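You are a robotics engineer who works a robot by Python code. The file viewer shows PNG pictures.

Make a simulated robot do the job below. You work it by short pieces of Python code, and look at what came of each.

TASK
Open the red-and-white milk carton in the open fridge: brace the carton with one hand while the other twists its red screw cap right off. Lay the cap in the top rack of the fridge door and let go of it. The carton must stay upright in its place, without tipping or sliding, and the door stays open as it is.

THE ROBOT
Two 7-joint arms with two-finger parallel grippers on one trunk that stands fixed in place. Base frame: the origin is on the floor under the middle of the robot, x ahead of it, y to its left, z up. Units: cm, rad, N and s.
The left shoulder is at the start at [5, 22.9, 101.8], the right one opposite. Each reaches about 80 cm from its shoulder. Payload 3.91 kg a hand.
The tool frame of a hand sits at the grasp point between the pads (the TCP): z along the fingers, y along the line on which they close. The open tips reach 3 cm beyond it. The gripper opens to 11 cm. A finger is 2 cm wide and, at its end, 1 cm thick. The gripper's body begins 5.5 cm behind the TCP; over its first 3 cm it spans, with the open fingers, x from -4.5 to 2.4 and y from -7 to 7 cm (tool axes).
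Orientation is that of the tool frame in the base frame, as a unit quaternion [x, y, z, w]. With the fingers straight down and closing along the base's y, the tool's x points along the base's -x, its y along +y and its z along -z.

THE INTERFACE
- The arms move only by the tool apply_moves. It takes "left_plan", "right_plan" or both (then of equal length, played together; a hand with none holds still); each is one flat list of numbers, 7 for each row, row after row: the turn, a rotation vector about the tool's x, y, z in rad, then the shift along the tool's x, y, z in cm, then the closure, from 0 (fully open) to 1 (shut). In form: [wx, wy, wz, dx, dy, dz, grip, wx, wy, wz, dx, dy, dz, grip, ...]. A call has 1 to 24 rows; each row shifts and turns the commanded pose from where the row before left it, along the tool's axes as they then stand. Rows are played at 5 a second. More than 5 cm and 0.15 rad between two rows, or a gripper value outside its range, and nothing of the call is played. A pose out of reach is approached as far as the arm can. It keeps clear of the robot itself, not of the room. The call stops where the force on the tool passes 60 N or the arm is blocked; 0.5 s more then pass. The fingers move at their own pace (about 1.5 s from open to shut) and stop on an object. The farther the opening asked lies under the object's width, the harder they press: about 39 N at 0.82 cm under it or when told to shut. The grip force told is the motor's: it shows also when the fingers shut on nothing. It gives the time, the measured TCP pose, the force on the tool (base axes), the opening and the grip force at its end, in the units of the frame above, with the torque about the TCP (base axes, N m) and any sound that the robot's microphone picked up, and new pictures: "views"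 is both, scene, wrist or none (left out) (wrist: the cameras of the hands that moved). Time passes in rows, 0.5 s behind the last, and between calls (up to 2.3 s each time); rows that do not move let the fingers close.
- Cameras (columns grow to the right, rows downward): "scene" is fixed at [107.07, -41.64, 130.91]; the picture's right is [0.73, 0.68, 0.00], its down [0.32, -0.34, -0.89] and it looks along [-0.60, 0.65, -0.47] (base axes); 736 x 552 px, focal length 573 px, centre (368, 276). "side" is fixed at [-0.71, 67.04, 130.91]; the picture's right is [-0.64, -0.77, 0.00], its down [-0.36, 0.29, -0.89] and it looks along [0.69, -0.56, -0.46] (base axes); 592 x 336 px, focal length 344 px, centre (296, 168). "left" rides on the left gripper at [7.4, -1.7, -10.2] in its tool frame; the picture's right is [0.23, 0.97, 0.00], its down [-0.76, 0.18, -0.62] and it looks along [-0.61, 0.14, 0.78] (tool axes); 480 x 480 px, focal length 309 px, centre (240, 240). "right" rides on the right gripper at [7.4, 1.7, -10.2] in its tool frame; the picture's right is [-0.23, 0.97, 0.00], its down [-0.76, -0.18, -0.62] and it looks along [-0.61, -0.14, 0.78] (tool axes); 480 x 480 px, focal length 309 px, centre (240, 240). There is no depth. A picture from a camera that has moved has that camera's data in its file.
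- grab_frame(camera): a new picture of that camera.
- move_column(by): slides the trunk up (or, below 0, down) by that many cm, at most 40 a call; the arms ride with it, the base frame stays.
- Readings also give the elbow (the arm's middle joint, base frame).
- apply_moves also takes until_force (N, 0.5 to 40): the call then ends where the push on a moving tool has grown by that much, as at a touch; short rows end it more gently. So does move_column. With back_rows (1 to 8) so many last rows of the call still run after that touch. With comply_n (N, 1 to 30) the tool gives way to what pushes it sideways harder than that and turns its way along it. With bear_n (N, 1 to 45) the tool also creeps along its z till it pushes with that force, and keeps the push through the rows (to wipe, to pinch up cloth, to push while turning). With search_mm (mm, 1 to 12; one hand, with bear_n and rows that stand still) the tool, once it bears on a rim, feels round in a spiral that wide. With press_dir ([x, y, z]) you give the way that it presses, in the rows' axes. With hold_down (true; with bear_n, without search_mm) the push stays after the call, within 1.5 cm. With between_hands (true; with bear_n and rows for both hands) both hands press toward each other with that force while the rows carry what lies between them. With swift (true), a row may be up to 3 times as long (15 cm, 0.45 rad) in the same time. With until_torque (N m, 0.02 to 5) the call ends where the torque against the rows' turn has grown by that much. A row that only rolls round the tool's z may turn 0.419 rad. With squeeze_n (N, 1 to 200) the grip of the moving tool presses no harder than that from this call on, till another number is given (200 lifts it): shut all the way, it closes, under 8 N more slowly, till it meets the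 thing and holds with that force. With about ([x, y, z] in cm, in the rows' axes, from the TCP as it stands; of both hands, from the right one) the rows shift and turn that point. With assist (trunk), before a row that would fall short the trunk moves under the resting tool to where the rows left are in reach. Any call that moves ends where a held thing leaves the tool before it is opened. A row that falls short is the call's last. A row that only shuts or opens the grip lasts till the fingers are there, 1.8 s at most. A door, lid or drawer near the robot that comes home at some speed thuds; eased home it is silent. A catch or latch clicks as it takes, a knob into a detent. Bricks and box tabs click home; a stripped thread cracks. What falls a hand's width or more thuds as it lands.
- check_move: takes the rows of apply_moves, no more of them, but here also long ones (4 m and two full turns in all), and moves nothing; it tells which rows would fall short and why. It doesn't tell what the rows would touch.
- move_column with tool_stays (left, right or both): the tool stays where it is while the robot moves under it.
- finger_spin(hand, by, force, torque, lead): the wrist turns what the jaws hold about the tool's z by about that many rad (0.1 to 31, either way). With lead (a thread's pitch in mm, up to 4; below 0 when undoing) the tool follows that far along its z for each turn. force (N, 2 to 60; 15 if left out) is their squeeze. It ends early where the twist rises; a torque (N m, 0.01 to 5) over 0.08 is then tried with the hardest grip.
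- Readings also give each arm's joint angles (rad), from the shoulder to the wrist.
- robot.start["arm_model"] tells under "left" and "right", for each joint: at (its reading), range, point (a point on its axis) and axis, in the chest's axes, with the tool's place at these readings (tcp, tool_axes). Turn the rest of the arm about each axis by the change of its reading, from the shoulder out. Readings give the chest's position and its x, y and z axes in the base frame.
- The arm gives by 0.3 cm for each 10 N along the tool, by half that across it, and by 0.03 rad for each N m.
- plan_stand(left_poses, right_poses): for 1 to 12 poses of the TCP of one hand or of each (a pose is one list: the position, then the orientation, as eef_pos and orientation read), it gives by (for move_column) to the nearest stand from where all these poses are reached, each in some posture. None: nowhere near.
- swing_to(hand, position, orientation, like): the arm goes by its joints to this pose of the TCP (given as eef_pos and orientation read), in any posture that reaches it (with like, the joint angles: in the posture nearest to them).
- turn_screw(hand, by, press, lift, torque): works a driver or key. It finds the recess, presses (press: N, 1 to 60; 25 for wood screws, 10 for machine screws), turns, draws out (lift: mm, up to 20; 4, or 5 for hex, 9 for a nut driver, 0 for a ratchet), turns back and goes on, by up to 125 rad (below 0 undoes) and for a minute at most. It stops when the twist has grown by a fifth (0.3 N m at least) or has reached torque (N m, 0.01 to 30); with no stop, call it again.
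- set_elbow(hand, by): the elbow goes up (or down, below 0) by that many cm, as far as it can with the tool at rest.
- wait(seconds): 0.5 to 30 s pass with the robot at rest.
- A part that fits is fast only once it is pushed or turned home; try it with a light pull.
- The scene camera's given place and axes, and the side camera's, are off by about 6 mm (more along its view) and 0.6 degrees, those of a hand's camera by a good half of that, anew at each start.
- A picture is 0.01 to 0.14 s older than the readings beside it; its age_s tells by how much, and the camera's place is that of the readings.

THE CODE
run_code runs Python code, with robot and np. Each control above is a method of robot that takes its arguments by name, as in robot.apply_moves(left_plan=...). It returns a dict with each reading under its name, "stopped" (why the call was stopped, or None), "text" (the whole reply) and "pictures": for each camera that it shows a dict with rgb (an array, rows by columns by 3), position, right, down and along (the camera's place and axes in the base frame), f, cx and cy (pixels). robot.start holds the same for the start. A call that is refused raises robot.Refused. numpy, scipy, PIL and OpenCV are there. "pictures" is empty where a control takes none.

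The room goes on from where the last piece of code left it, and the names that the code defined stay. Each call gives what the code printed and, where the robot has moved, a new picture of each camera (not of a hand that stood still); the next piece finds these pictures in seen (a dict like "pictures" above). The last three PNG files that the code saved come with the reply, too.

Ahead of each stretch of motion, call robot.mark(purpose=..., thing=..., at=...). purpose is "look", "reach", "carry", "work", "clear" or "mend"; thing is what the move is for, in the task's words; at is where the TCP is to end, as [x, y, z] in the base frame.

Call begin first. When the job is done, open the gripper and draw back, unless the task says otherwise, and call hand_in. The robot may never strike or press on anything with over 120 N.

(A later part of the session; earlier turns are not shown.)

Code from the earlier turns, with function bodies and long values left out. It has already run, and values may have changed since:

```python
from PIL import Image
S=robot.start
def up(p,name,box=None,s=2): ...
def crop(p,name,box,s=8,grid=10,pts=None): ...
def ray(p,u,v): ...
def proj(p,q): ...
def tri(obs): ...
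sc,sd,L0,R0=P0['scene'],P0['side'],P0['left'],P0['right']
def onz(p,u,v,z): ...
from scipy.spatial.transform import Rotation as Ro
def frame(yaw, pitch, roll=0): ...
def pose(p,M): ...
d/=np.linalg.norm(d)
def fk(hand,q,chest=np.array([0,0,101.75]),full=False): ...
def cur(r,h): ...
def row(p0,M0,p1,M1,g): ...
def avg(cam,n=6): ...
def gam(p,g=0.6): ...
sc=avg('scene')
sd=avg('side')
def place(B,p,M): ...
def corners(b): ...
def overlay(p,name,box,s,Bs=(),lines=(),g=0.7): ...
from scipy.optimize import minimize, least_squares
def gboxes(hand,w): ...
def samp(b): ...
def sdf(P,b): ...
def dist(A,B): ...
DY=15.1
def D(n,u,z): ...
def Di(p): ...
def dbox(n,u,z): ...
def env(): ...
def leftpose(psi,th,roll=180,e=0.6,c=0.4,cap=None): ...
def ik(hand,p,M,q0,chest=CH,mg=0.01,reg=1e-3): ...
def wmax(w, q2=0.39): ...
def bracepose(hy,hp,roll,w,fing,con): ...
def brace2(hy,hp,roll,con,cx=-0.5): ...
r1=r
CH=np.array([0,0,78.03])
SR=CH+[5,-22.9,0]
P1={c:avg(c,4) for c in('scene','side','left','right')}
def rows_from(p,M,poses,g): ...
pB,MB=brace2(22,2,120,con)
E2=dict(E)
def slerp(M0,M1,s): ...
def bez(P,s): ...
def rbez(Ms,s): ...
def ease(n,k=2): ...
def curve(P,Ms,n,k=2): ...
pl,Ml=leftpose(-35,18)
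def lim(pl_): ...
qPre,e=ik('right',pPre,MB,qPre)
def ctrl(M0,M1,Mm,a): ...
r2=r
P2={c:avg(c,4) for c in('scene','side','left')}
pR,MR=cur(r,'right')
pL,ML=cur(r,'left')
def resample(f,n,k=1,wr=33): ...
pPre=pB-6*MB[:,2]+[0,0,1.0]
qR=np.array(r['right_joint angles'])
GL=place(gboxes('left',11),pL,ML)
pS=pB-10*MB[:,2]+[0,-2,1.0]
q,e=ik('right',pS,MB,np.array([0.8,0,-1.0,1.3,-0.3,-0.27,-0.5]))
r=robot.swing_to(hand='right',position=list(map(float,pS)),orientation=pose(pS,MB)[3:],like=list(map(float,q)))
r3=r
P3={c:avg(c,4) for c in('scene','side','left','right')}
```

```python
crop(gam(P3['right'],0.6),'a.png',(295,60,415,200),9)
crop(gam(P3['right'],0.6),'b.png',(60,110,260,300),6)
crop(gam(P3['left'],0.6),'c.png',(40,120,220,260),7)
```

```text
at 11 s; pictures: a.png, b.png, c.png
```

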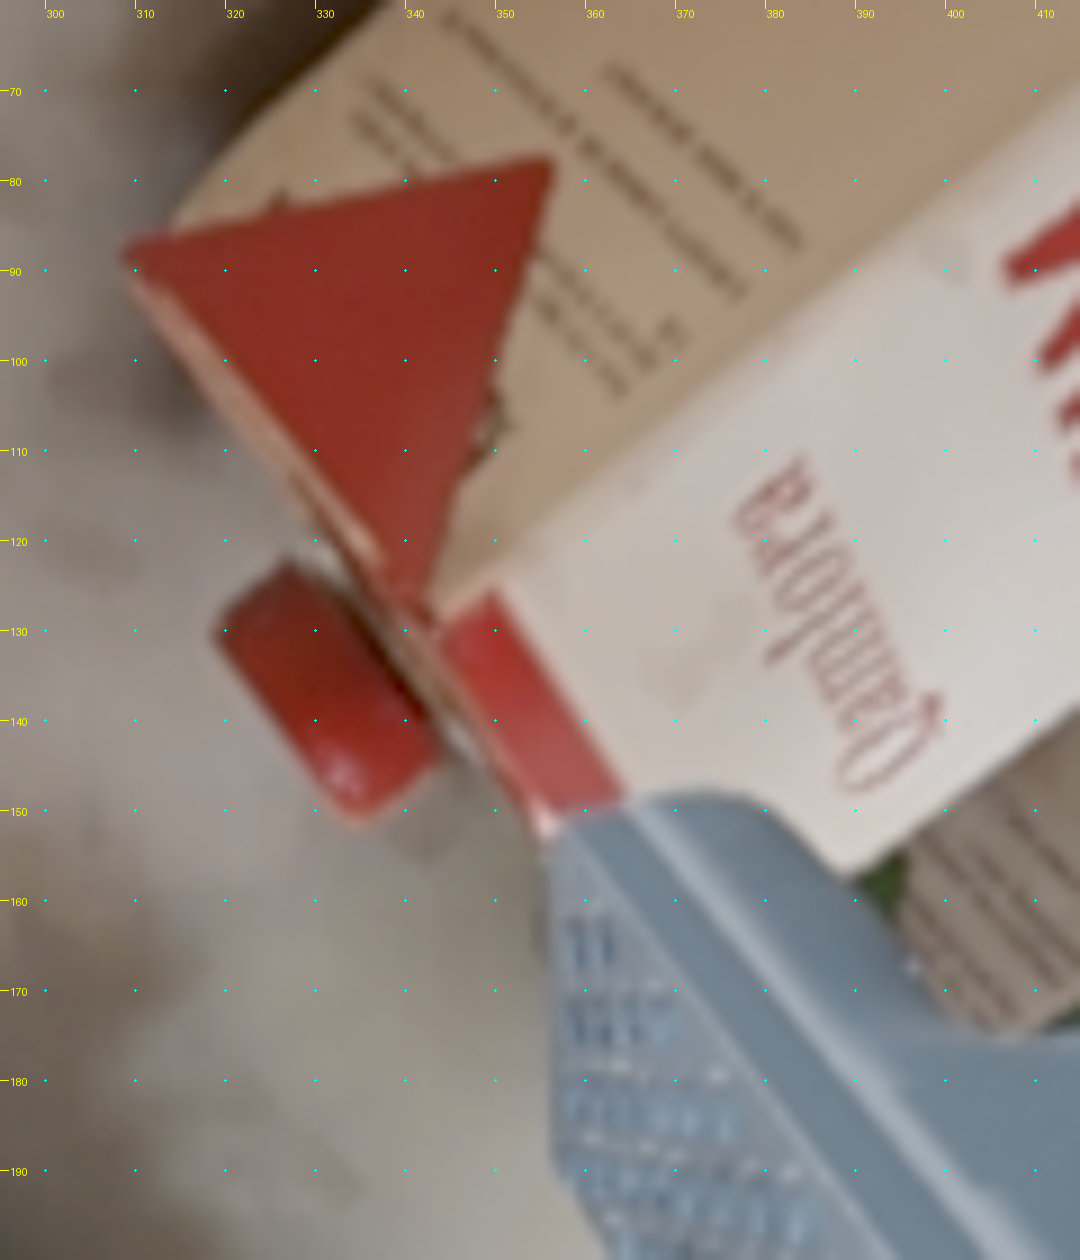

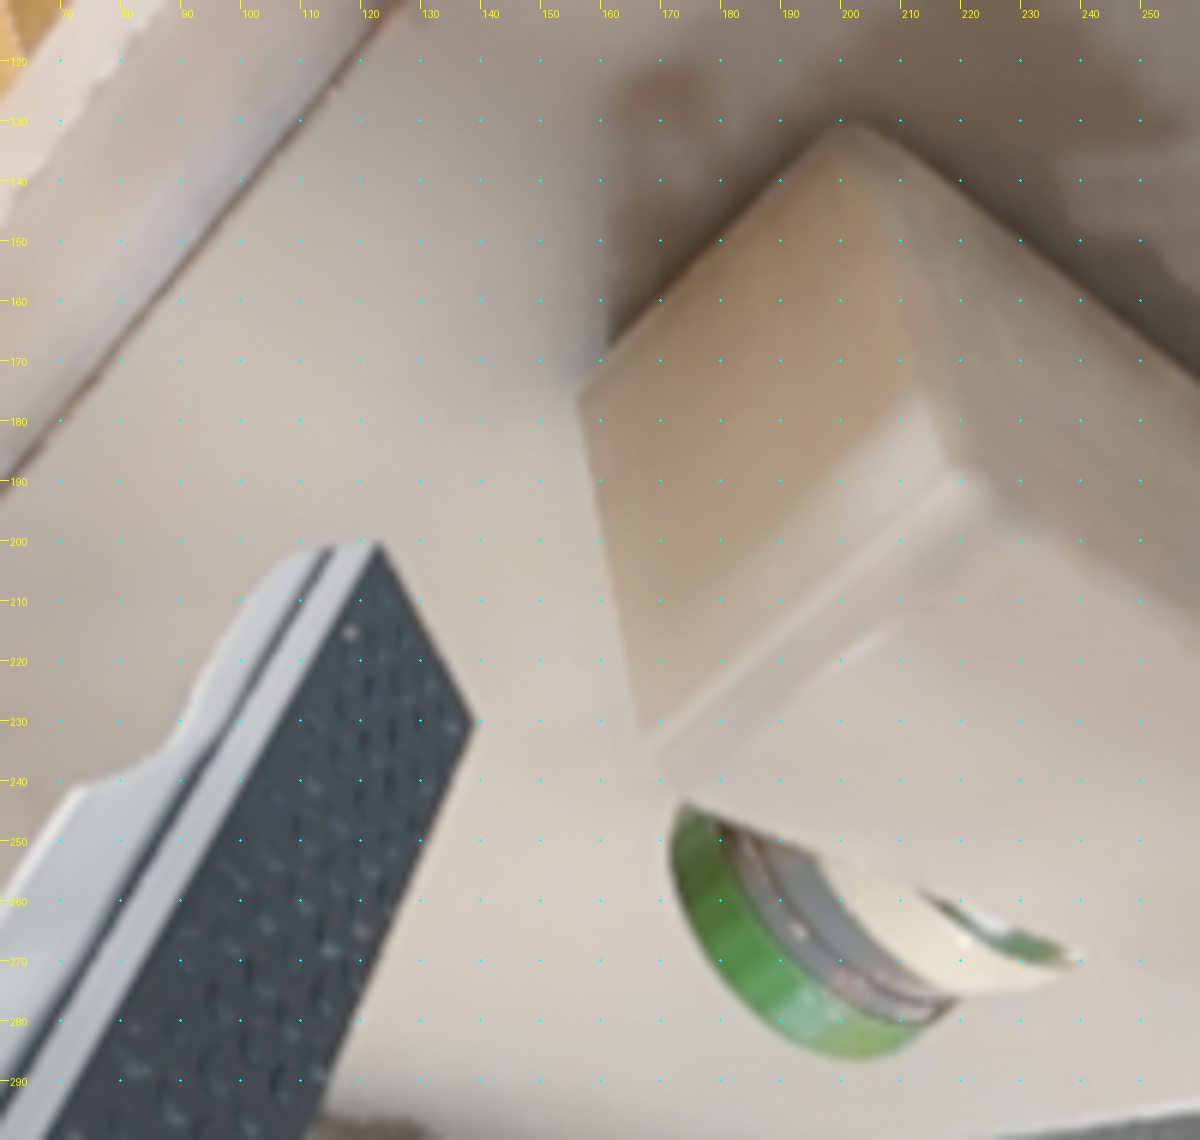

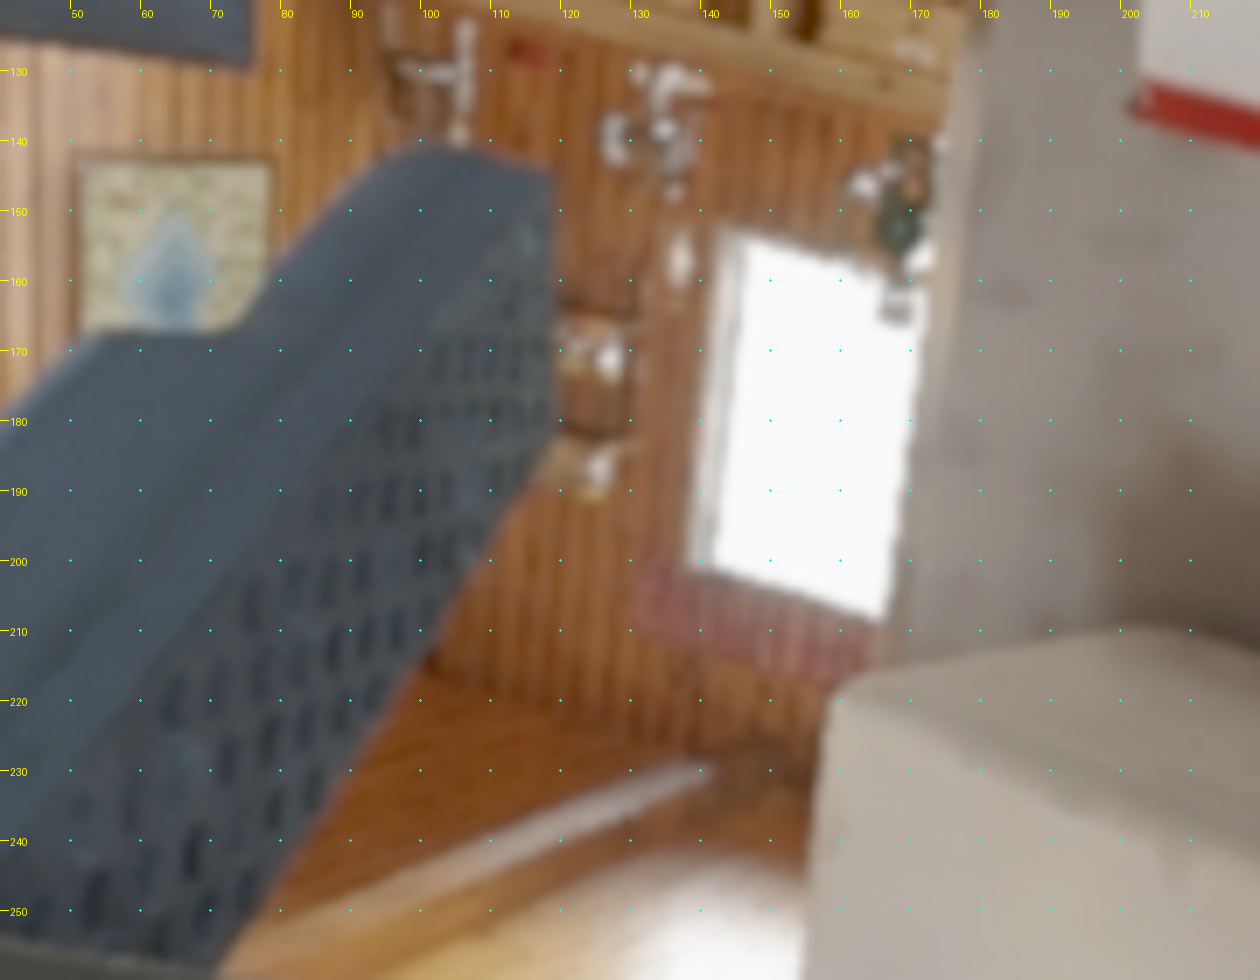

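```python
def multi(items,name):
    ims=[]
    for i,(p,box,s) in enumerate(items):
        crop(p,'/tmp/t.bmp',box,s);ims.append(Image.open('/tmp/t.bmp').copy())
    W=sum(i.width for i in ims);H=max(i.height for i in ims);o=Image.new('RGB',(W,H));x=0
    for i in ims:o.paste(i,(x,0));x+=i.width
    o.save(name)
multi([(gam(P1['left'],0.6),(40,130,130,270),7),(gam(P1['left'],0.6),(330,185,420,325),7)],'a.png')
multi([(gam(P1['right'],0.6),(60,190,150,330),7),(gam(R0,0.6),(345,140,435,280),7)],'b.png')
multi([(gam(P3['scene'],0.7),(340,370,455,500),7),(gam(P3['side'],0.7),(290,215,350,295),10)],'c.png')
```

```text
at 11 s; pictures: a.png, b.png, c.png
```

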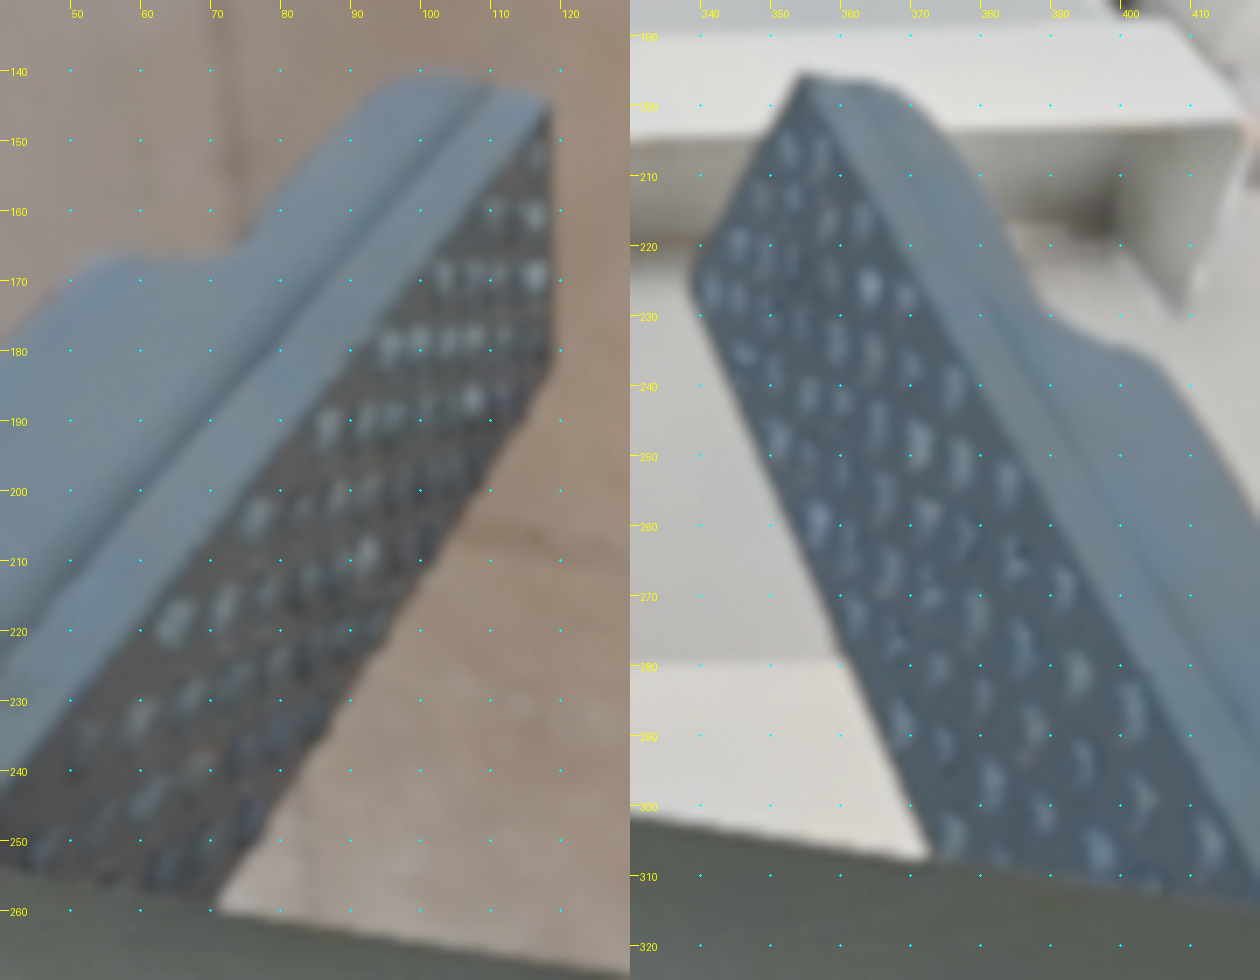

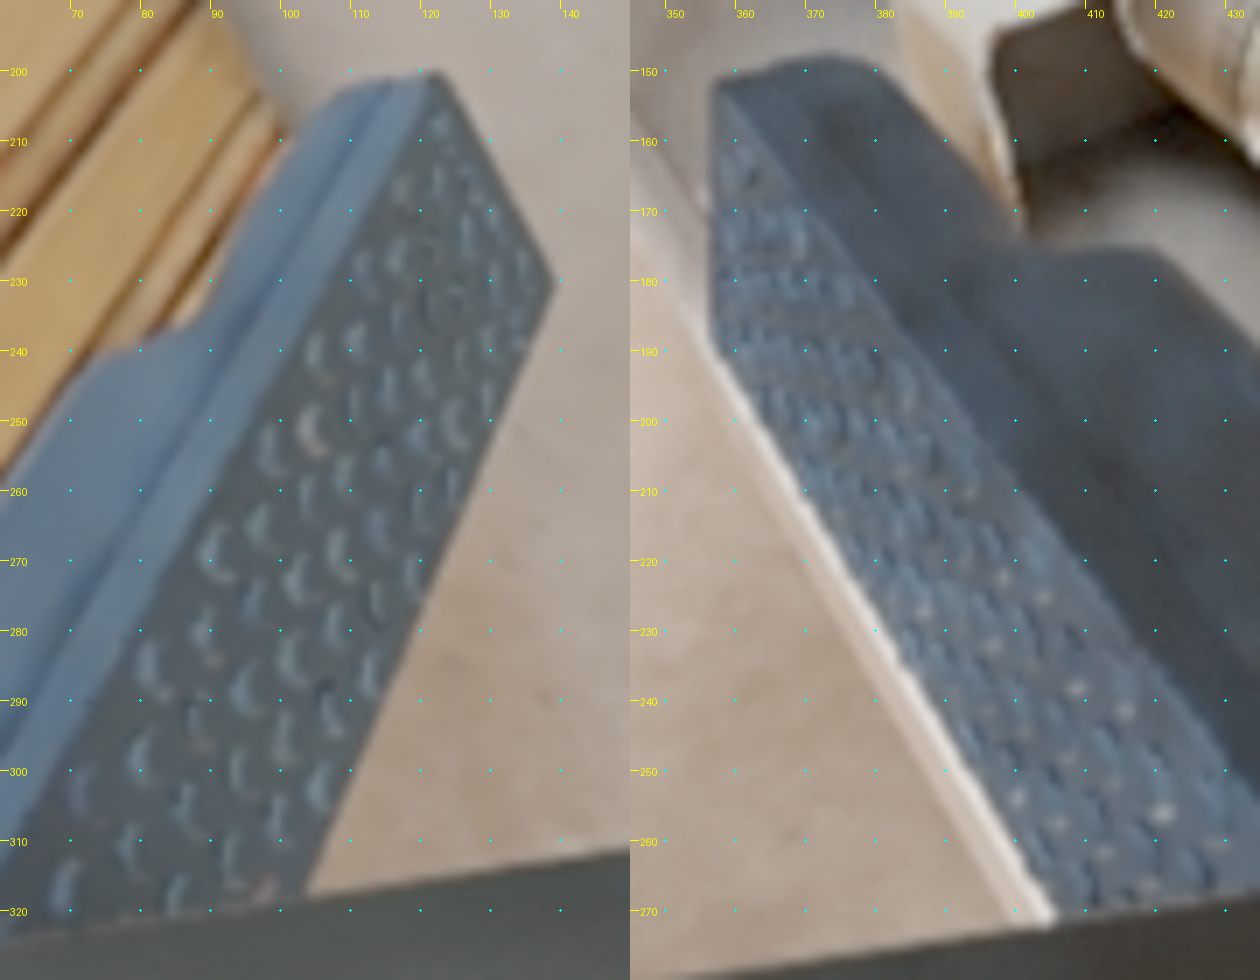

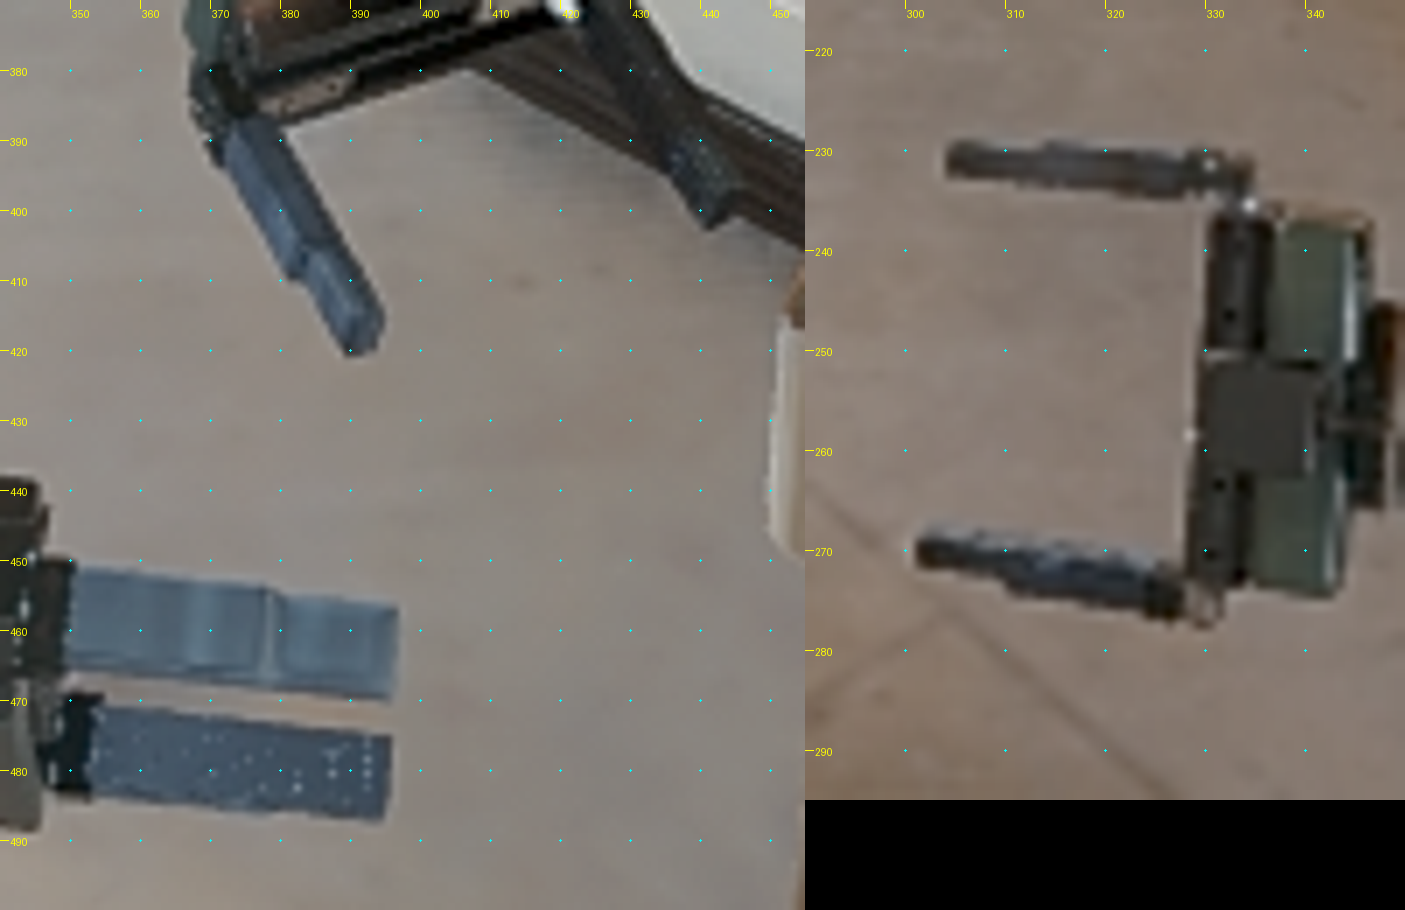

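```python
V={'sc':('scene',sc,None),'sd':('side',sd,None),'L0':('left',L0,S),'R0':('right',R0,S),'L1':('left',P1['left'],r1),'R1':('right',P1['right'],r1),'L2':('left',P2['left'],r2),'R3':('right',P3['right'],r3)}
for k,(c,p,rr) in V.items():
    if rr is not None:
        t,M=cur(rr,c);print(k,M.T@(p['position']-t),(M.T@p['along']).round(4).tolist(),(M.T@p['right']).round(4).tolist())
PT={
'captop':[('sc',479.7,464),('sd',251.3,269),('L0',206.5,206),('R0',403.2,119.3),('R3',326.4,141.6),('L2',242,160.2),('L1',197.7,267.5),('R1',462.3,167.5)],
'apexF':[('R3',357,77),('sc',472,496.3),('R1',427.5,164.5)],
'apexH':[('L2',283.3,120.7),('sd',245.5,287.7)],
'bandF':[('L2',204,130.7),('R3',349.7,125.3),('R1',434.7,154.3),('L1',180.3,250),('R0',381.8,111.3),('L0',193.2,193.3)],
'bandH':[('L2',256.5,144.5),('L1',211.3,248.7),('R0',413,97),('L0',218,192.3),('sd',253.2,284.5)],
'topFF':[('L2',200.7,136.3),('R3',339,131),('sc',456,477)],
'topBF':[('R3',308,88),('R1',438,186),('sd',251.5,263.2)],
'Q':[('L2',251,118.3),('R3',393.5,142.5),('R1',460,134.3)],
'midTBF':[('R3',156,176.5),('sd',251,214.3),('L0',174.7,257.7)],
'midTFF':[('sc',451.5,415.5),('sd',273,225),('L0',168.5,229),('R0',395.5,145),('R3',169,238)],
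'midBFF':[('sc',450,447),('sd',273.8,241.5),('L0',174,212),('R0',381.5,133.5),('R3',220,193),('L2',160,218)],
'yellow':[('sd',223.7,295.5),('L0',251,205),('R0',461,91.5),('L1',254,266.5),('L2',358,194.5)],
'mayo':[('sc',499.5,360),('sd',237.3,217),('L0',212,261.5)],
}
# (view, hand, reading, (sx, y, dz), u, v, sigma)
FT=[('L2','left',r2,(1,-5.5),118.8,144.3,.5),('L2','left',r2,(-1,-5.5),119,182.5,.5),('L2','left',r2,(1,5.5),354.3,194.7,.5),('L2','left',r2,(-1,5.5),338.3,225.5,.5),
('R3','right',r3,(1,-5.5),123,200,.5),('R3','right',r3,(-1,-5.5),139.3,230.5,.5),('R3','right',r3,(1,5.5),356.3,151.3,.5),('R3','right',r3,(-1,5.5),356.3,189,.5),
('sc','right',r3,(-1,5.5),396,475,.7),('sc','right',r3,(1,5.5),395,487.3,.7),('sc','right',r3,(-1,-5.6),397,456.7,.8),('sc','right',r3,(1,-5.5),395.7,470,.7),
('sd','right',r3,(0,-6),304,231,.7),('sd','right',r3,(0,6),301,269.7,.7),('sc','left',r3,(0,-6),392,417,1.2),('sc','left',r3,(0,6),442.5,399,1.2),
('sc','right',S,(-1,5.5),251.5,156.5,1),('sc','right',S,(-1,-5.5),171,177.3,1),('sc','left',S,(-1,5.5),346.7,103,1),('sc','left',S,(-1,-5.5),299.8,113,1),('sd','left',S,(0,6),336,138,1.2)]
def adj(p,x,k1=0):
    C=np.c_[p['right'],p['down'],p['along']];q=dict(p);q['position']=p['position']+C@x[:3]
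    C=C@Ro.from_rotvec(x[3:6]).as_matrix();q['right'],q['down'],q['along']=C.T;return q
CAMS=['scene','side','left','right']
def bundle(V,PT,FT,verbose=True):
    hv=[k for k in V if V[k][2] is not None];names=list(PT)
    x0=np.r_[np.zeros(24+6*len(hv)),1,3,np.concatenate([tri([(V[v][1],a,b) for v,a,b in PT[k]])[0] for k in names])]
    def unpack(x):
        co={c:x[6*i:6*i+6] for i,c in enumerate(CAMS)};vo={k:x[24+6*i:30+6*i] for i,k in enumerate(hv)};j=24+6*len(hv)
        return co,vo,x[j],x[j+1],dict(zip(names,x[j+2:].reshape(-1,3)))
    def res(x,pr=False):
        co,vo,a,zt,pts=unpack(x);W={k:adj(p,co[c]+vo.get(k,0)) for k,(c,p,_) in V.items()};o=[]
        for k in names:
            e=[proj(W[v],pts[k])-[u,w] for v,u,w in PT[k]];o+=[i/0.7 for i in e]
            if pr: print(k,pts[k],Di(pts[k]),np.round(e,1).tolist())
        for v,h,rr,(sx,y),u,w,sg in FT:
            t,M=cur(rr,h);e=proj(W[v],t+M@[sx*a,y,zt])-[u,w];o.append(e/sg)
            if pr: print(v,h,e,end='; ')
        for c in CAMS: o.append(co[c]/(np.r_[.5,.5,.9,[.008]*3] if c[0]=='s' else np.r_[.3,.3,.45,[.005]*3]))
        for k in hv: o.append(vo[k]/np.r_[[.05]*3,[.0015]*3])
        o.append([(a-1)/.06,(zt-3)/.06]);return np.concatenate(o)
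    s=least_squares(res,x0,loss='soft_l1',f_scale=1.5);res(s.x,verbose);return unpack(s.x)
co,vo,fa,fz,PTS=bundle(V,PT,FT);print();print({c:(v[:3],np.degrees(v[3:])) for c,v in co.items()},fa,fz)
print(np.linalg.norm(PTS['topFF']-SR))
```

```text
L0 [  7.64  -1.58 -10.18] [-0.6066, 0.1394, 0.7827] [0.2248, 0.9744, 0.0008]
R0 [  7.41   1.73 -10.15] [-0.6056, -0.1415, 0.783] [-0.2278, 0.9737, -0.0003]
L1 [  7.42  -1.9  -10.31] [-0.6071, 0.14, 0.7822] [0.2256, 0.9742, 0.0007]
R1 [  7.35   1.65 -10.16] [-0.6067, -0.1424, 0.782] [-0.2277, 0.9737, 0.0006]
L2 [  7.44  -1.8  -10.11] [-0.607, 0.1412, 0.7821] [0.2272, 0.9739, 0.0006]
R3 [  7.35   1.79 -10.18] [-0.6068, -0.1427, 0.782] [-0.2272, 0.9738, 0.0013]
captop [70.29 26.91 54.08] [ 3.62  6.91 54.08] [[-0.4, 0.0], [0.1, 0.8], [-0.1, 0.5], [-0.2, 0.4], [-0.4, -0.3], [0.1, -0.0], [-0.5, -0.3], [0.8, -0.7]]
apexF [71.31 23.68 49.49] [ 3.76  3.52 49.49] [[-0.1, -0.3], [-0.2, -0.3], [0.3, -0.2]]
apexH [69.17 30.25 49.56] [ 3.4  10.43 49.56] [[-0.1, 0.0], [-0.4, 0.2]]
bandF [68.12 23.07 52.05] [ 0.51  3.76 52.05] [[-0.4, -0.2], [-0.5, -0.1], [-0.5, 0.1], [1.2, -0.1], [0.6, -0.2], [1.0, -0.5]]
bandH [66.37 28.98 52.09] [ 0.37  9.92 52.09] [[0.7, 0.5], [-0.3, 0.1], [-2.2, -0.2], [-0.9, -0.5], [-0.1, 0.7]]
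topFF [68.2  22.84 52.79] [ 0.53  3.53 52.79] [[-0.2, 1.4], [0.6, -1.0], [-0.1, -1.0]]
topBF [74.15 24.39 52.64] [ 6.68  3.47 52.64] [[0.0, -0.1], [0.2, -0.1], [0.2, -0.2]]
Q [66.64 27.83 49.99] [ 0.33  8.75 49.99] [[0.1, -0.8], [-0.3, 0.7], [-0.2, 0.6]]
midTBF [76.74 21.63 69.03] [ 8.47  0.12 69.03] [[-0.0, -0.0], [0.4, -0.0], [0.3, 0.1]]
midTFF [68.55 19.37 68.83] [-0.03  0.08 68.83] [[0.6, 1.2], [-0.2, -0.8], [0.2, 0.0], [-0.5, 0.2], [0.3, 0.9]]
midBFF [68.66 19.35 62.39] [ 0.07  0.03 62.39] [[-0.1, 0.2], [-0.4, -0.5], [-0.5, 1.4], [0.6, -0.0], [0.8, -0.3], [-1.1, 0.5]]
yellow [67.04 38.5  54.09] [ 3.49 18.94 54.09] [[-0.5, -0.6], [0.3, -0.1], [0.6, 0.4], [1.0, -0.9], [-0.6, -0.3]]
mayo [70.16 29.91 75.19] [ 4.27  9.84 75.19] [[0.4, -0.2], [0.4, 0.4], [-0.3, -0.1]]
L2 left [-0.04 -0.26]; L2 left [ 0.28 -0.07]; L2 left [0.22 0.05]; L2 left [-0.29  0.31]; R3 right [-0.07  0.  ]; R3 right [0.03 0.03]; R3 right [0.12 0.17]; R3 right [-0.25 -0.09]; sc right [-0.19 -0.06]; sc right [-0.08 -1.19]; sc right [-0.07  1.13]; sc right [0.26 0.14]; sd right [ 0.41 -0.07]; sd right [ 0.17 -0.35]; sc left [0.41 0.86]; sc left [0.4 0.8]; sc right [-0.56  0.07]; sc right [ 0.16 -0.67]; sc left [-0.38  0.45]; sc left [ 0.03 -0.09]; sd left [-0.2   0.73]; 
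{'scene': (array([-0.03, -0.14, -0.4 ]), array([ 0.31, -0.2 , -0.  ])), 'side': (array([-0.14,  0.18,  0.18]), array([ 0.33, -0.  ,  0.24])), 'left': (array([0.19, 0.2 , 0.36]), array([-0.06, -0.05, -0.03])), 'right': (array([-0.08, -0.13,  0.22]), array([-0.12,  0.52, -0.07]))} 0.9458993902199765 2.992844952712664
81.99583035628703
at 11 s; pictures: none, as the robot has not moved
```

```python
def cal(p,c): return adj(p,co[c])
def circ(c,rad,z): return [np.array([c[0]+rad*np.cos(a),c[1]+rad*np.sin(a),z]) for a in np.linspace(0,2*np.pi,41)]
CAP=np.array([70.29,26.91,52.7])
def env():
    E={'juice':dbox([0.2,6.9],[15.55,22.3],[30,52.7]),'jcap':dbox([2.3,4.7],[17.75,20.15],[52.7,54.1]),'door':dbox([8.4,15],[-4,62],[20,115]),'bot':dbox([-0.1,8.4],[-0.1,59.4],[30.4,37.1])}
    for i in range(5): E['mid%d'%i]=dbox([-0.2,8.4],[i*7-0.15,i*7+6.85],[62.15,69])
    return E
E=env();CART={'milk':dbox([0.25,6.95],[3.55,10.25],[31,52.7])}
caplines=[circ(CAP,1.2,54.08),circ(CAP,1.2,53.0),circ(CAP,1.6,52.85)]
Eo={k:E[k] for k in('juice','jcap','mid0','mid1','mid2')}
overlay(adj(V['R3'][1],co['right']+vo['R3']),'a.png',(140,30,440,290),4.5,[CART,Eo],caplines)
overlay(adj(V['L2'][1],co['left']+vo['L2']),'b.png',(140,60,420,280),5,[CART,Eo],caplines)
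overlay(cal(P3['scene'],'scene'),'c.png',(435,400,515,520),10,[CART,Eo],caplines)
```

```text
at 11 s; pictures: a.png, b.png, c.png
```

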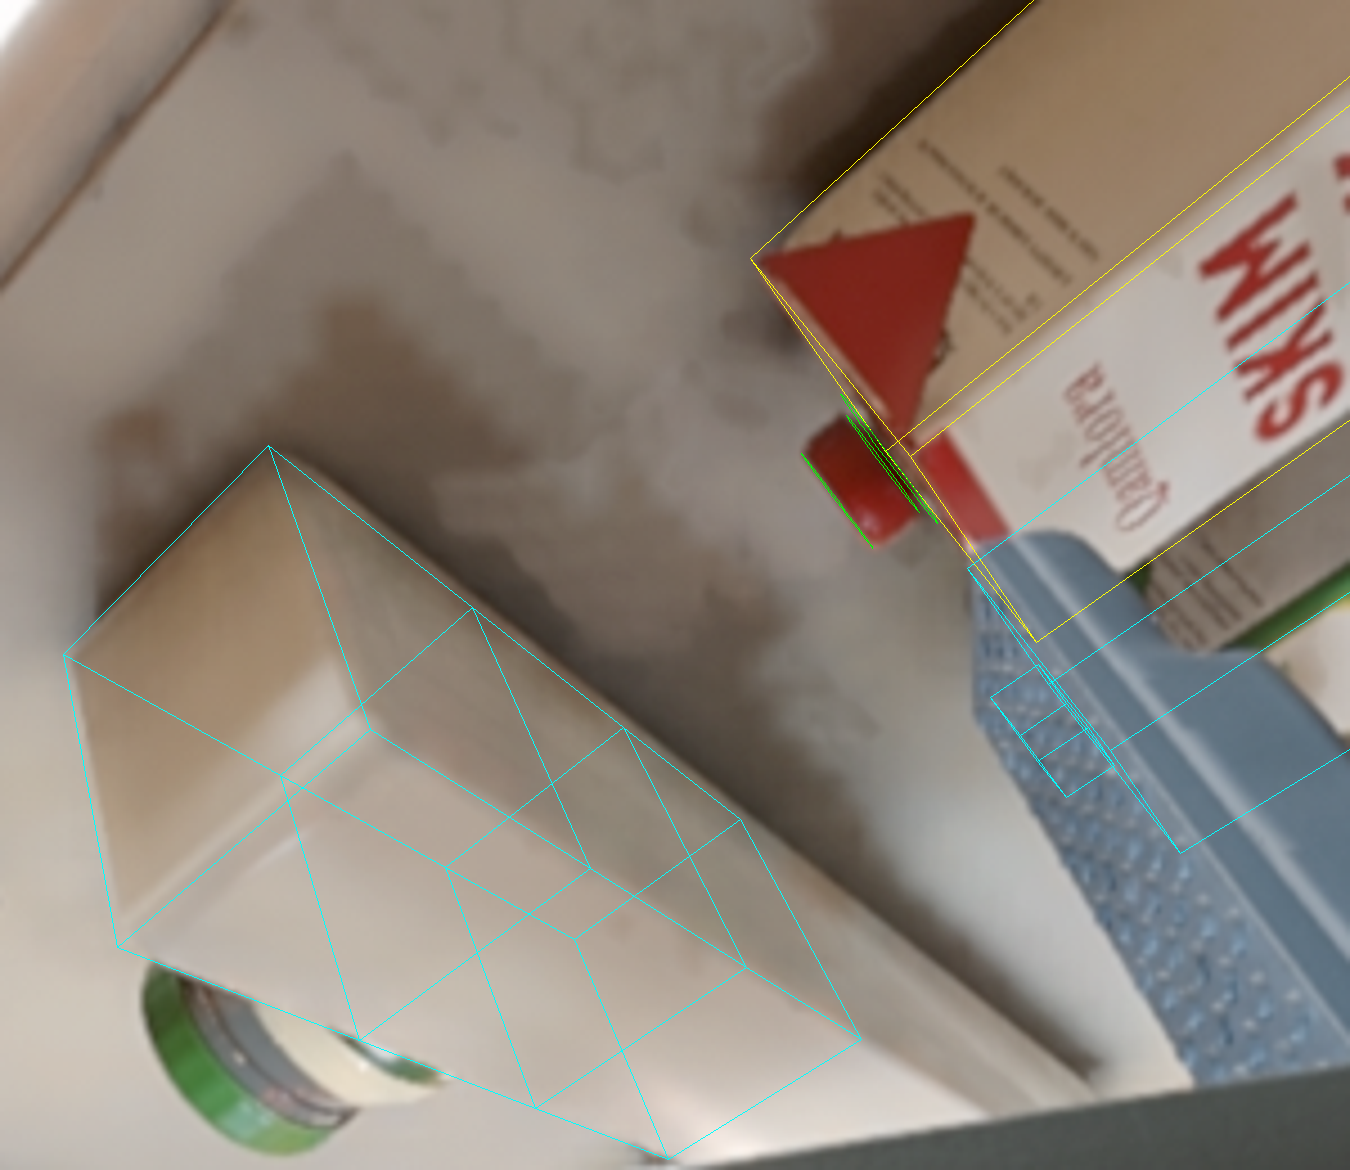

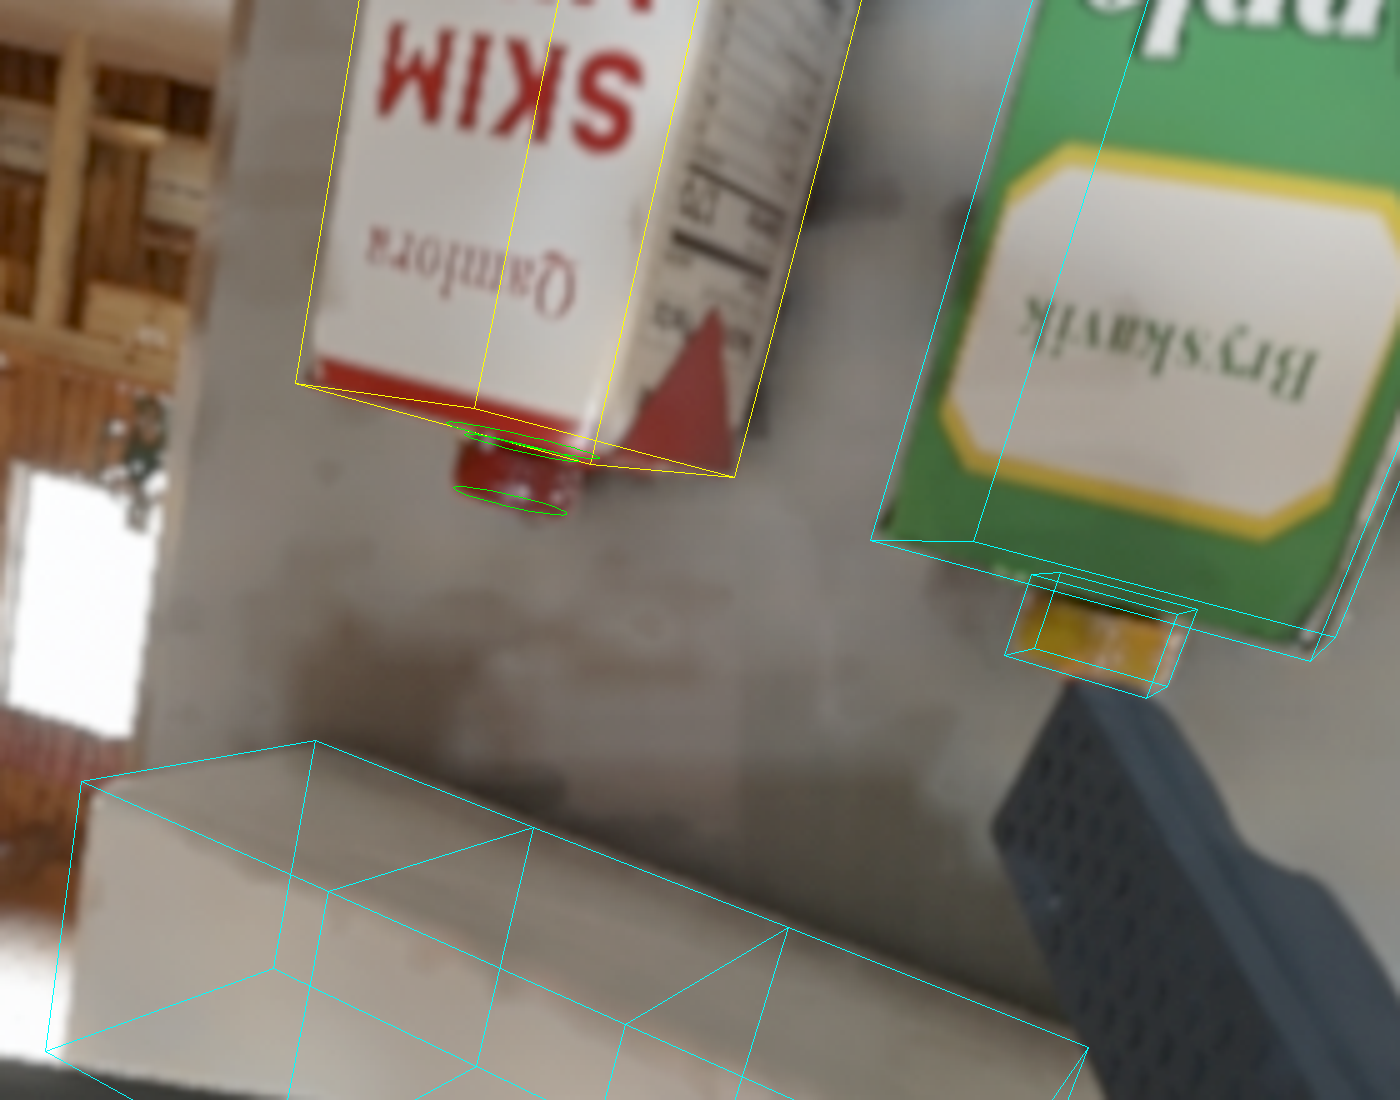

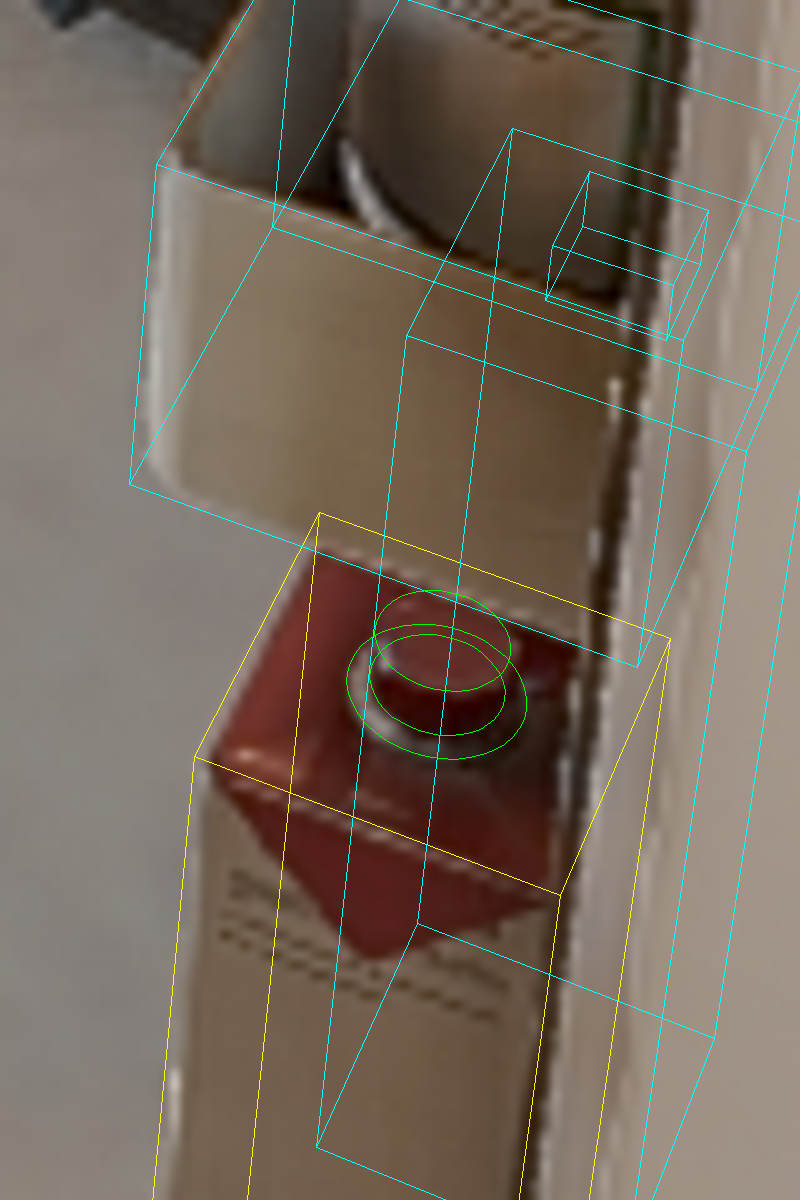

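```python
pR,MR=cur(r,'right');pL,ML=cur(r,'left')
con=D(1.3,3.55,52.68);print(np.linalg.norm(con-SR))
def g_(w): return 1-w/11.
for hy,hp,roll in((22,2,120),(25,1,118),(27,1,116)):
    pB,MB=brace2(hy,hp,roll,con,-0.4);GR=place(gboxes('right',11),pB,MB)
    print(hy,hp,roll,round(wmax(pB-19*MB[:,2]),2),dist(GR,E))
    for psi in(-25,-20,-15,-10,-5,0):
        lp=leftpose(psi,17,c=0.35)
        t=robot.check_move(right_plan=rows_from(pR,MR,[(pB-3*MB[:,2],MB),(pB,MB),(pB,MB),(pB,MB)],0),left_plan=rows_from(pL,ML,[(pL,ML),leftpose(-45,17,c=.35),leftpose(-30,17,c=.35),lp],g_(3.2)))['text']
        print('  ',psi,dist(place(gboxes('left',3.2),*lp),GR),t[:200])
for th in (14,16,17,18,20):
    print(th,[(psi,)+dist(place(gboxes('left',3.4),*leftpose(psi,th,c=.35)),E) for psi in (-55,-50,-47,-44,-40)])
```

```text
82.71994682464332
22 2 120 0.69 (1.24, 'tip-', 'mid0')
   -25 (1.18, 'tip-', 'tip+') every row is in reach
   -20 (1.08, 'fin-', 'tip+') every row is in reach
   -15 (0.81, 'fin-', 'tip+') every row is in reach
   -10 (0.56, 'fin-', 'tip+') every row is in reach
   -5 (0.37, 'fin-', 'tip+') every row is in reach
   0 (-0.2, 'body', 'box') every row is in reach
25 1 118 0.47 (0.85, 'tip-', 'mid0')
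   -25 (1.2, 'tip-', 'tip+') every row is in reach
   -20 (1.07, 'fin-', 'tip+') every row is in reach
   -15 (0.8, 'fin-', 'tip+') every row is in reach
   -10 (0.54, 'fin-', 'tip+') every row is in reach
   -5 (0.36, 'fin-', 'tip+') every row is in reach
   0 (0.09, 'body', 'box') every row is in reach
27 1 116 0.32 (0.42, 'tip-', 'mid0')
   -25 (1.2, 'tip-', 'tip+') every row is in reach
   -20 (1.05, 'fin-', 'tip+') every row is in reach
   -15 (0.77, 'fin-', 'tip+') every row is in reach
   -10 (0.51, 'fin-', 'tip+') every row is in reach
   -5 (0.33, 'fin-', 'tip+') every row is in reach
   0 (0.19, 'fin-', 'tip+') every row is in reach
14 [(-55, 0.02, 'body', 'jcap'), (-50, 0.26, 'body', 'jcap'), (-47, 0.73, 'body', 'jcap'), (-44, 1.1, 'body', 'juice'), (-40, 1.1, 'body', 'juice')]
16 [(-55, 0.35, 'body', 'jcap'), (-50, 0.42, 'body', 'jcap'), (-47, 0.77, 'body', 'jcap'), (-44, 1.13, 'box', 'mid1'), (-40, 1.28, 'box', 'mid1')]
17 [(-55, 0.35, 'box', 'mid2'), (-50, 0.56, 'body', 'jcap'), (-47, 0.82, 'box', 'mid1'), (-44, 0.96, 'box', 'mid1'), (-40, 1.12, 'box', 'mid1')]
18 [(-55, 0.16, 'box', 'mid2'), (-50, 0.48, 'box', 'mid2'), (-47, 0.64, 'box', 'mid1'), (-44, 0.79, 'box', 'mid1'), (-40, 0.96, 'box', 'mid1')]
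20 [(-55, -0.17, 'box', 'mid2'), (-50, 0.15, 'box', 'mid2'), (-47, 0.29, 'box', 'mid1'), (-44, 0.46, 'box', 'mid1'), (-40, 0.63, 'box', 'mid1')]
at 11 s; pictures: scene, side
```

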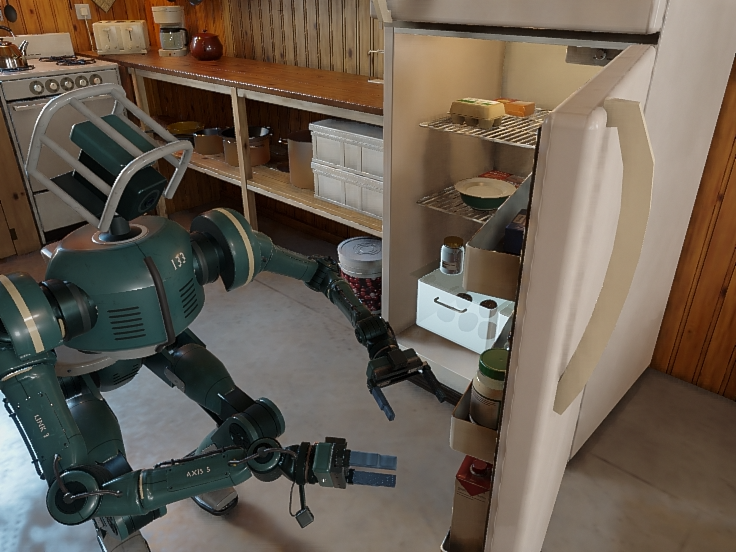

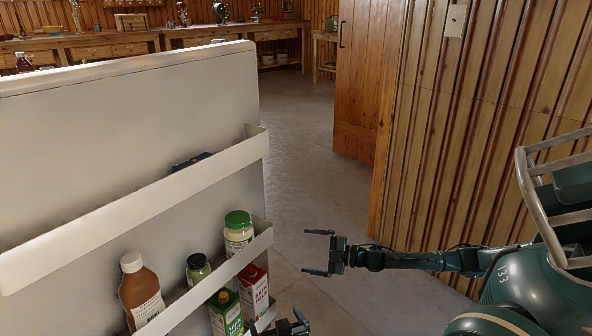

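```python
def brace3(hy,hp,roll,con,cx=-0.4):
    M=frame(DY+hy,hp,roll);return con-M@np.array([cx,-5.5,3]),M
con=D(1.2,3.55,52.68)
for roll in (100,106,112):
  for hy,hp in((30,30),(34,30),(30,25),(34,26),(32,22)):
    p,M=brace3(hy,hp,roll,con);GR=place(gboxes('right',11),p,M)
    print(roll,hy,hp,round(wmax(p-19*M[:,2]),2),dist(GR,E)[0],dist(GR,CART)[0],[(psi,)+dist(place(gboxes('left',3.2),*leftpose(psi,16,c=.35)),GR) for psi in (-20,-15,-10,-5)])
```

```text
100 30 30 0.67 5.45 -0.0 [(-20, 0.69, 'tip-', 'tip-'), (-15, 0.48, 'fin-', 'tip-'), (-10, 0.19, 'fin-', 'tip-'), (-5, 0.03, 'fin-', 'tip-')]
100 34 30 0.44 5.33 -0.0 [(-20, 0.69, 'tip-', 'tip-'), (-15, 0.48, 'fin-', 'tip-'), (-10, 0.17, 'fin-', 'tip-'), (-5, 0.04, 'fin-', 'tip-')]
100 30 25 0.5 5.8 -0.0 [(-20, 0.76, 'tip-', 'tip-'), (-15, 0.49, 'fin-', 'tip-'), (-10, 0.19, 'fin-', 'tip-'), (-5, 0.07, 'fin-', 'tip-')]
100 34 26 0.3 5.84 -0.0 [(-20, 0.75, 'tip-', 'tip-'), (-15, 0.48, 'fin-', 'tip-'), (-10, 0.18, 'fin-', 'tip-'), (-5, 0.08, 'fin-', 'tip-')]
100 32 22 0.17 5.27 -0.0 [(-20, 0.79, 'fin-', 'tip-'), (-15, 0.49, 'fin-', 'tip-'), (-10, 0.19, 'fin-', 'tip-'), (-5, 0.08, 'fin-', 'tip-')]
106 30 30 0.71 5.55 0.0 [(-20, 0.76, 'tip-', 'tip-'), (-15, 0.57, 'fin-', 'tip-'), (-10, 0.22, 'body', 'box'), (-5, 0.02, 'fin-', 'tip-')]
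106 34 30 0.55 5.41 0.0 [(-20, 0.75, 'tip-', 'tip-'), (-15, 0.57, 'fin-', 'tip-'), (-10, 0.27, 'fin-', 'tip-'), (-5, 0.03, 'fin-', 'tip-')]
106 30 25 0.56 6.15 0.0 [(-20, 0.82, 'tip-', 'tip-'), (-15, 0.58, 'fin-', 'tip-'), (-10, 0.29, 'fin-', 'tip-'), (-5, 0.03, 'fin-', 'tip-')]
106 34 26 0.43 5.91 0.0 [(-20, 0.8, 'tip-', 'tip-'), (-15, 0.57, 'fin-', 'tip-'), (-10, 0.28, 'fin-', 'tip-'), (-5, 0.04, 'fin-', 'tip-')]
106 32 22 0.27 5.74 0.01 [(-20, 0.86, 'tip-', 'tip-'), (-15, 0.58, 'fin-', 'tip-'), (-10, 0.29, 'fin-', 'tip-'), (-5, 0.04, 'fin-', 'tip-')]
112 30 30 0.73 5.5 0.01 [(-20, 0.82, 'tip-', 'tip-'), (-15, 0.56, 'body', 'box'), (-10, -0.19, 'body', 'box'), (-5, -0.02, 'body', 'box')]
112 34 30 0.63 5.38 0.01 [(-20, 0.81, 'tip-', 'tip-'), (-15, 0.64, 'fin-', 'tip-'), (-10, 0.25, 'body', 'box'), (-5, -0.09, 'body', 'box')]
112 30 25 0.6 6.1 0.01 [(-20, 0.89, 'tip-', 'tip-'), (-15, 0.66, 'fin-', 'tip-'), (-10, 0.38, 'fin-', 'tip-'), (-5, 0.12, 'fin-', 'tip-')]
112 34 26 0.53 5.87 0.01 [(-20, 0.86, 'tip-', 'tip-'), (-15, 0.65, 'fin-', 'tip-'), (-10, 0.37, 'fin-', 'tip-'), (-5, 0.1, 'fin-', 'tip-')]
112 32 22 0.36 6.19 0.01 [(-20, 0.93, 'tip-', 'tip-'), (-15, 0.66, 'fin-', 'tip-'), (-10, 0.38, 'fin-', 'tip-'), (-5, 0.11, 'fin-', 'tip-')]
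at 11 s; pictures: none, as the robot has not moved
```

```python
CMD={'left':(np.array([50,32.5,54.5]),Ml.copy()),'right':(pS.copy(),frame(DY+22,2,120))}
print(CMD['right'][0]-pR,Ro.from_matrix(MR.T@CMD['right'][1]).as_rotvec().round(4).tolist(),CMD['left'][0]-pL,Ro.from_matrix(ML.T@Ml).as_rotvec().round(4).tolist())
TH=16
con=D(1.25,3.55,52.68);pB,MB=brace3(33,27,112,con,-0.35)
pH=pB+[0,0,0.7]
pg,Mg=leftpose(-45,TH,c=.35);hd=Mg[:,2]*[1,1,0];hd/=np.linalg.norm(hd);pq=pg-3*hd+[0,0,0.2]
n=11
cr=curve([CMD['right'][0],pH-[3,2.5,-1.0],pH],[CMD['right'][1],MB],n)
cl=curve([CMD['left'][0],pq-[7,-2,0],pq],[CMD['left'][1],Mg],n)
gl=np.interp(np.arange(1,n+1),[0,6],[0,g_(3.6)])
for i in range(n):
    A=place(gboxes('left',11*(1-gl[max(i-3,0)])),*cl[i]);B=place(gboxes('right',11),*cr[i])
    print(dist(A,{**E,**CART}),dist(B,{**E,**CART}),dist(A,B))
lp=rows_from(*CMD['left'],cl,gl);rp=rows_from(*CMD['right'],cr,0);print(lim(lp),lim(rp))
print(robot.check_move(left_plan=rows_from(*CMD['left'],cl+[(pg,Mg),leftpose(-13,TH,c=.35)],0.7),right_plan=rows_from(*CMD['right'],cr+[(pB,MB),(pB-[0,0,0.5]+0.5*d,MB)],0))['text'])
print(wmax(pB-[0,0,0.5]-19*MB[:,2]))
```

```text
[-0.03 -0.01  0.05] [-0.0026, -0.0025, -0.0005] [ 0.07 -0.13  0.02] [-0.0018, 0.0005, -0.0044]
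(8.33, 'tip+', 'juice') (8.69, 'tip-', 'mid0') (13.52, 'tip-', 'fin+')
(7.14, 'tip+', 'juice') (7.47, 'tip-', 'mid0') (12.2, 'tip-', 'tip+')
(5.38, 'tip+', 'juice') (5.85, 'tip-', 'mid0') (10.38, 'tip-', 'tip+')
(3.68, 'tip+', 'juice') (4.72, 'tip-', 'mid0') (8.93, 'tip-', 'tip+')
(2.39, 'tip+', 'juice') (4.45, 'tip-', 'mid0') (8.15, 'tip-', 'tip+')
(1.18, 'tip+', 'juice') (4.95, 'tip-', 'mid0') (7.98, 'tip-', 'tip+')
(1.18, 'tip+', 'juice') (3.95, 'tip-', 'milk') (6.94, 'tip-', 'tip-')
(1.43, 'fin+', 'juice') (2.5, 'tip-', 'milk') (5.3, 'tip-', 'tip-')
(0.75, 'tip+', 'milk') (1.38, 'tip-', 'milk') (3.95, 'tip-', 'tip-')
(0.55, 'tip+', 'milk') (0.86, 'tip-', 'milk') (3.0, 'tip-', 'tip-')
(0.55, 'tip+', 'milk') (0.64, 'tip-', 'milk') (2.55, 'tip-', 'tip-')
(np.float64(0.02), np.float64(1.94)) (np.float64(0.057), np.float64(2.09))
every row is in reach
0.41452555170231875
at 11 s; pictures: scene, side
```

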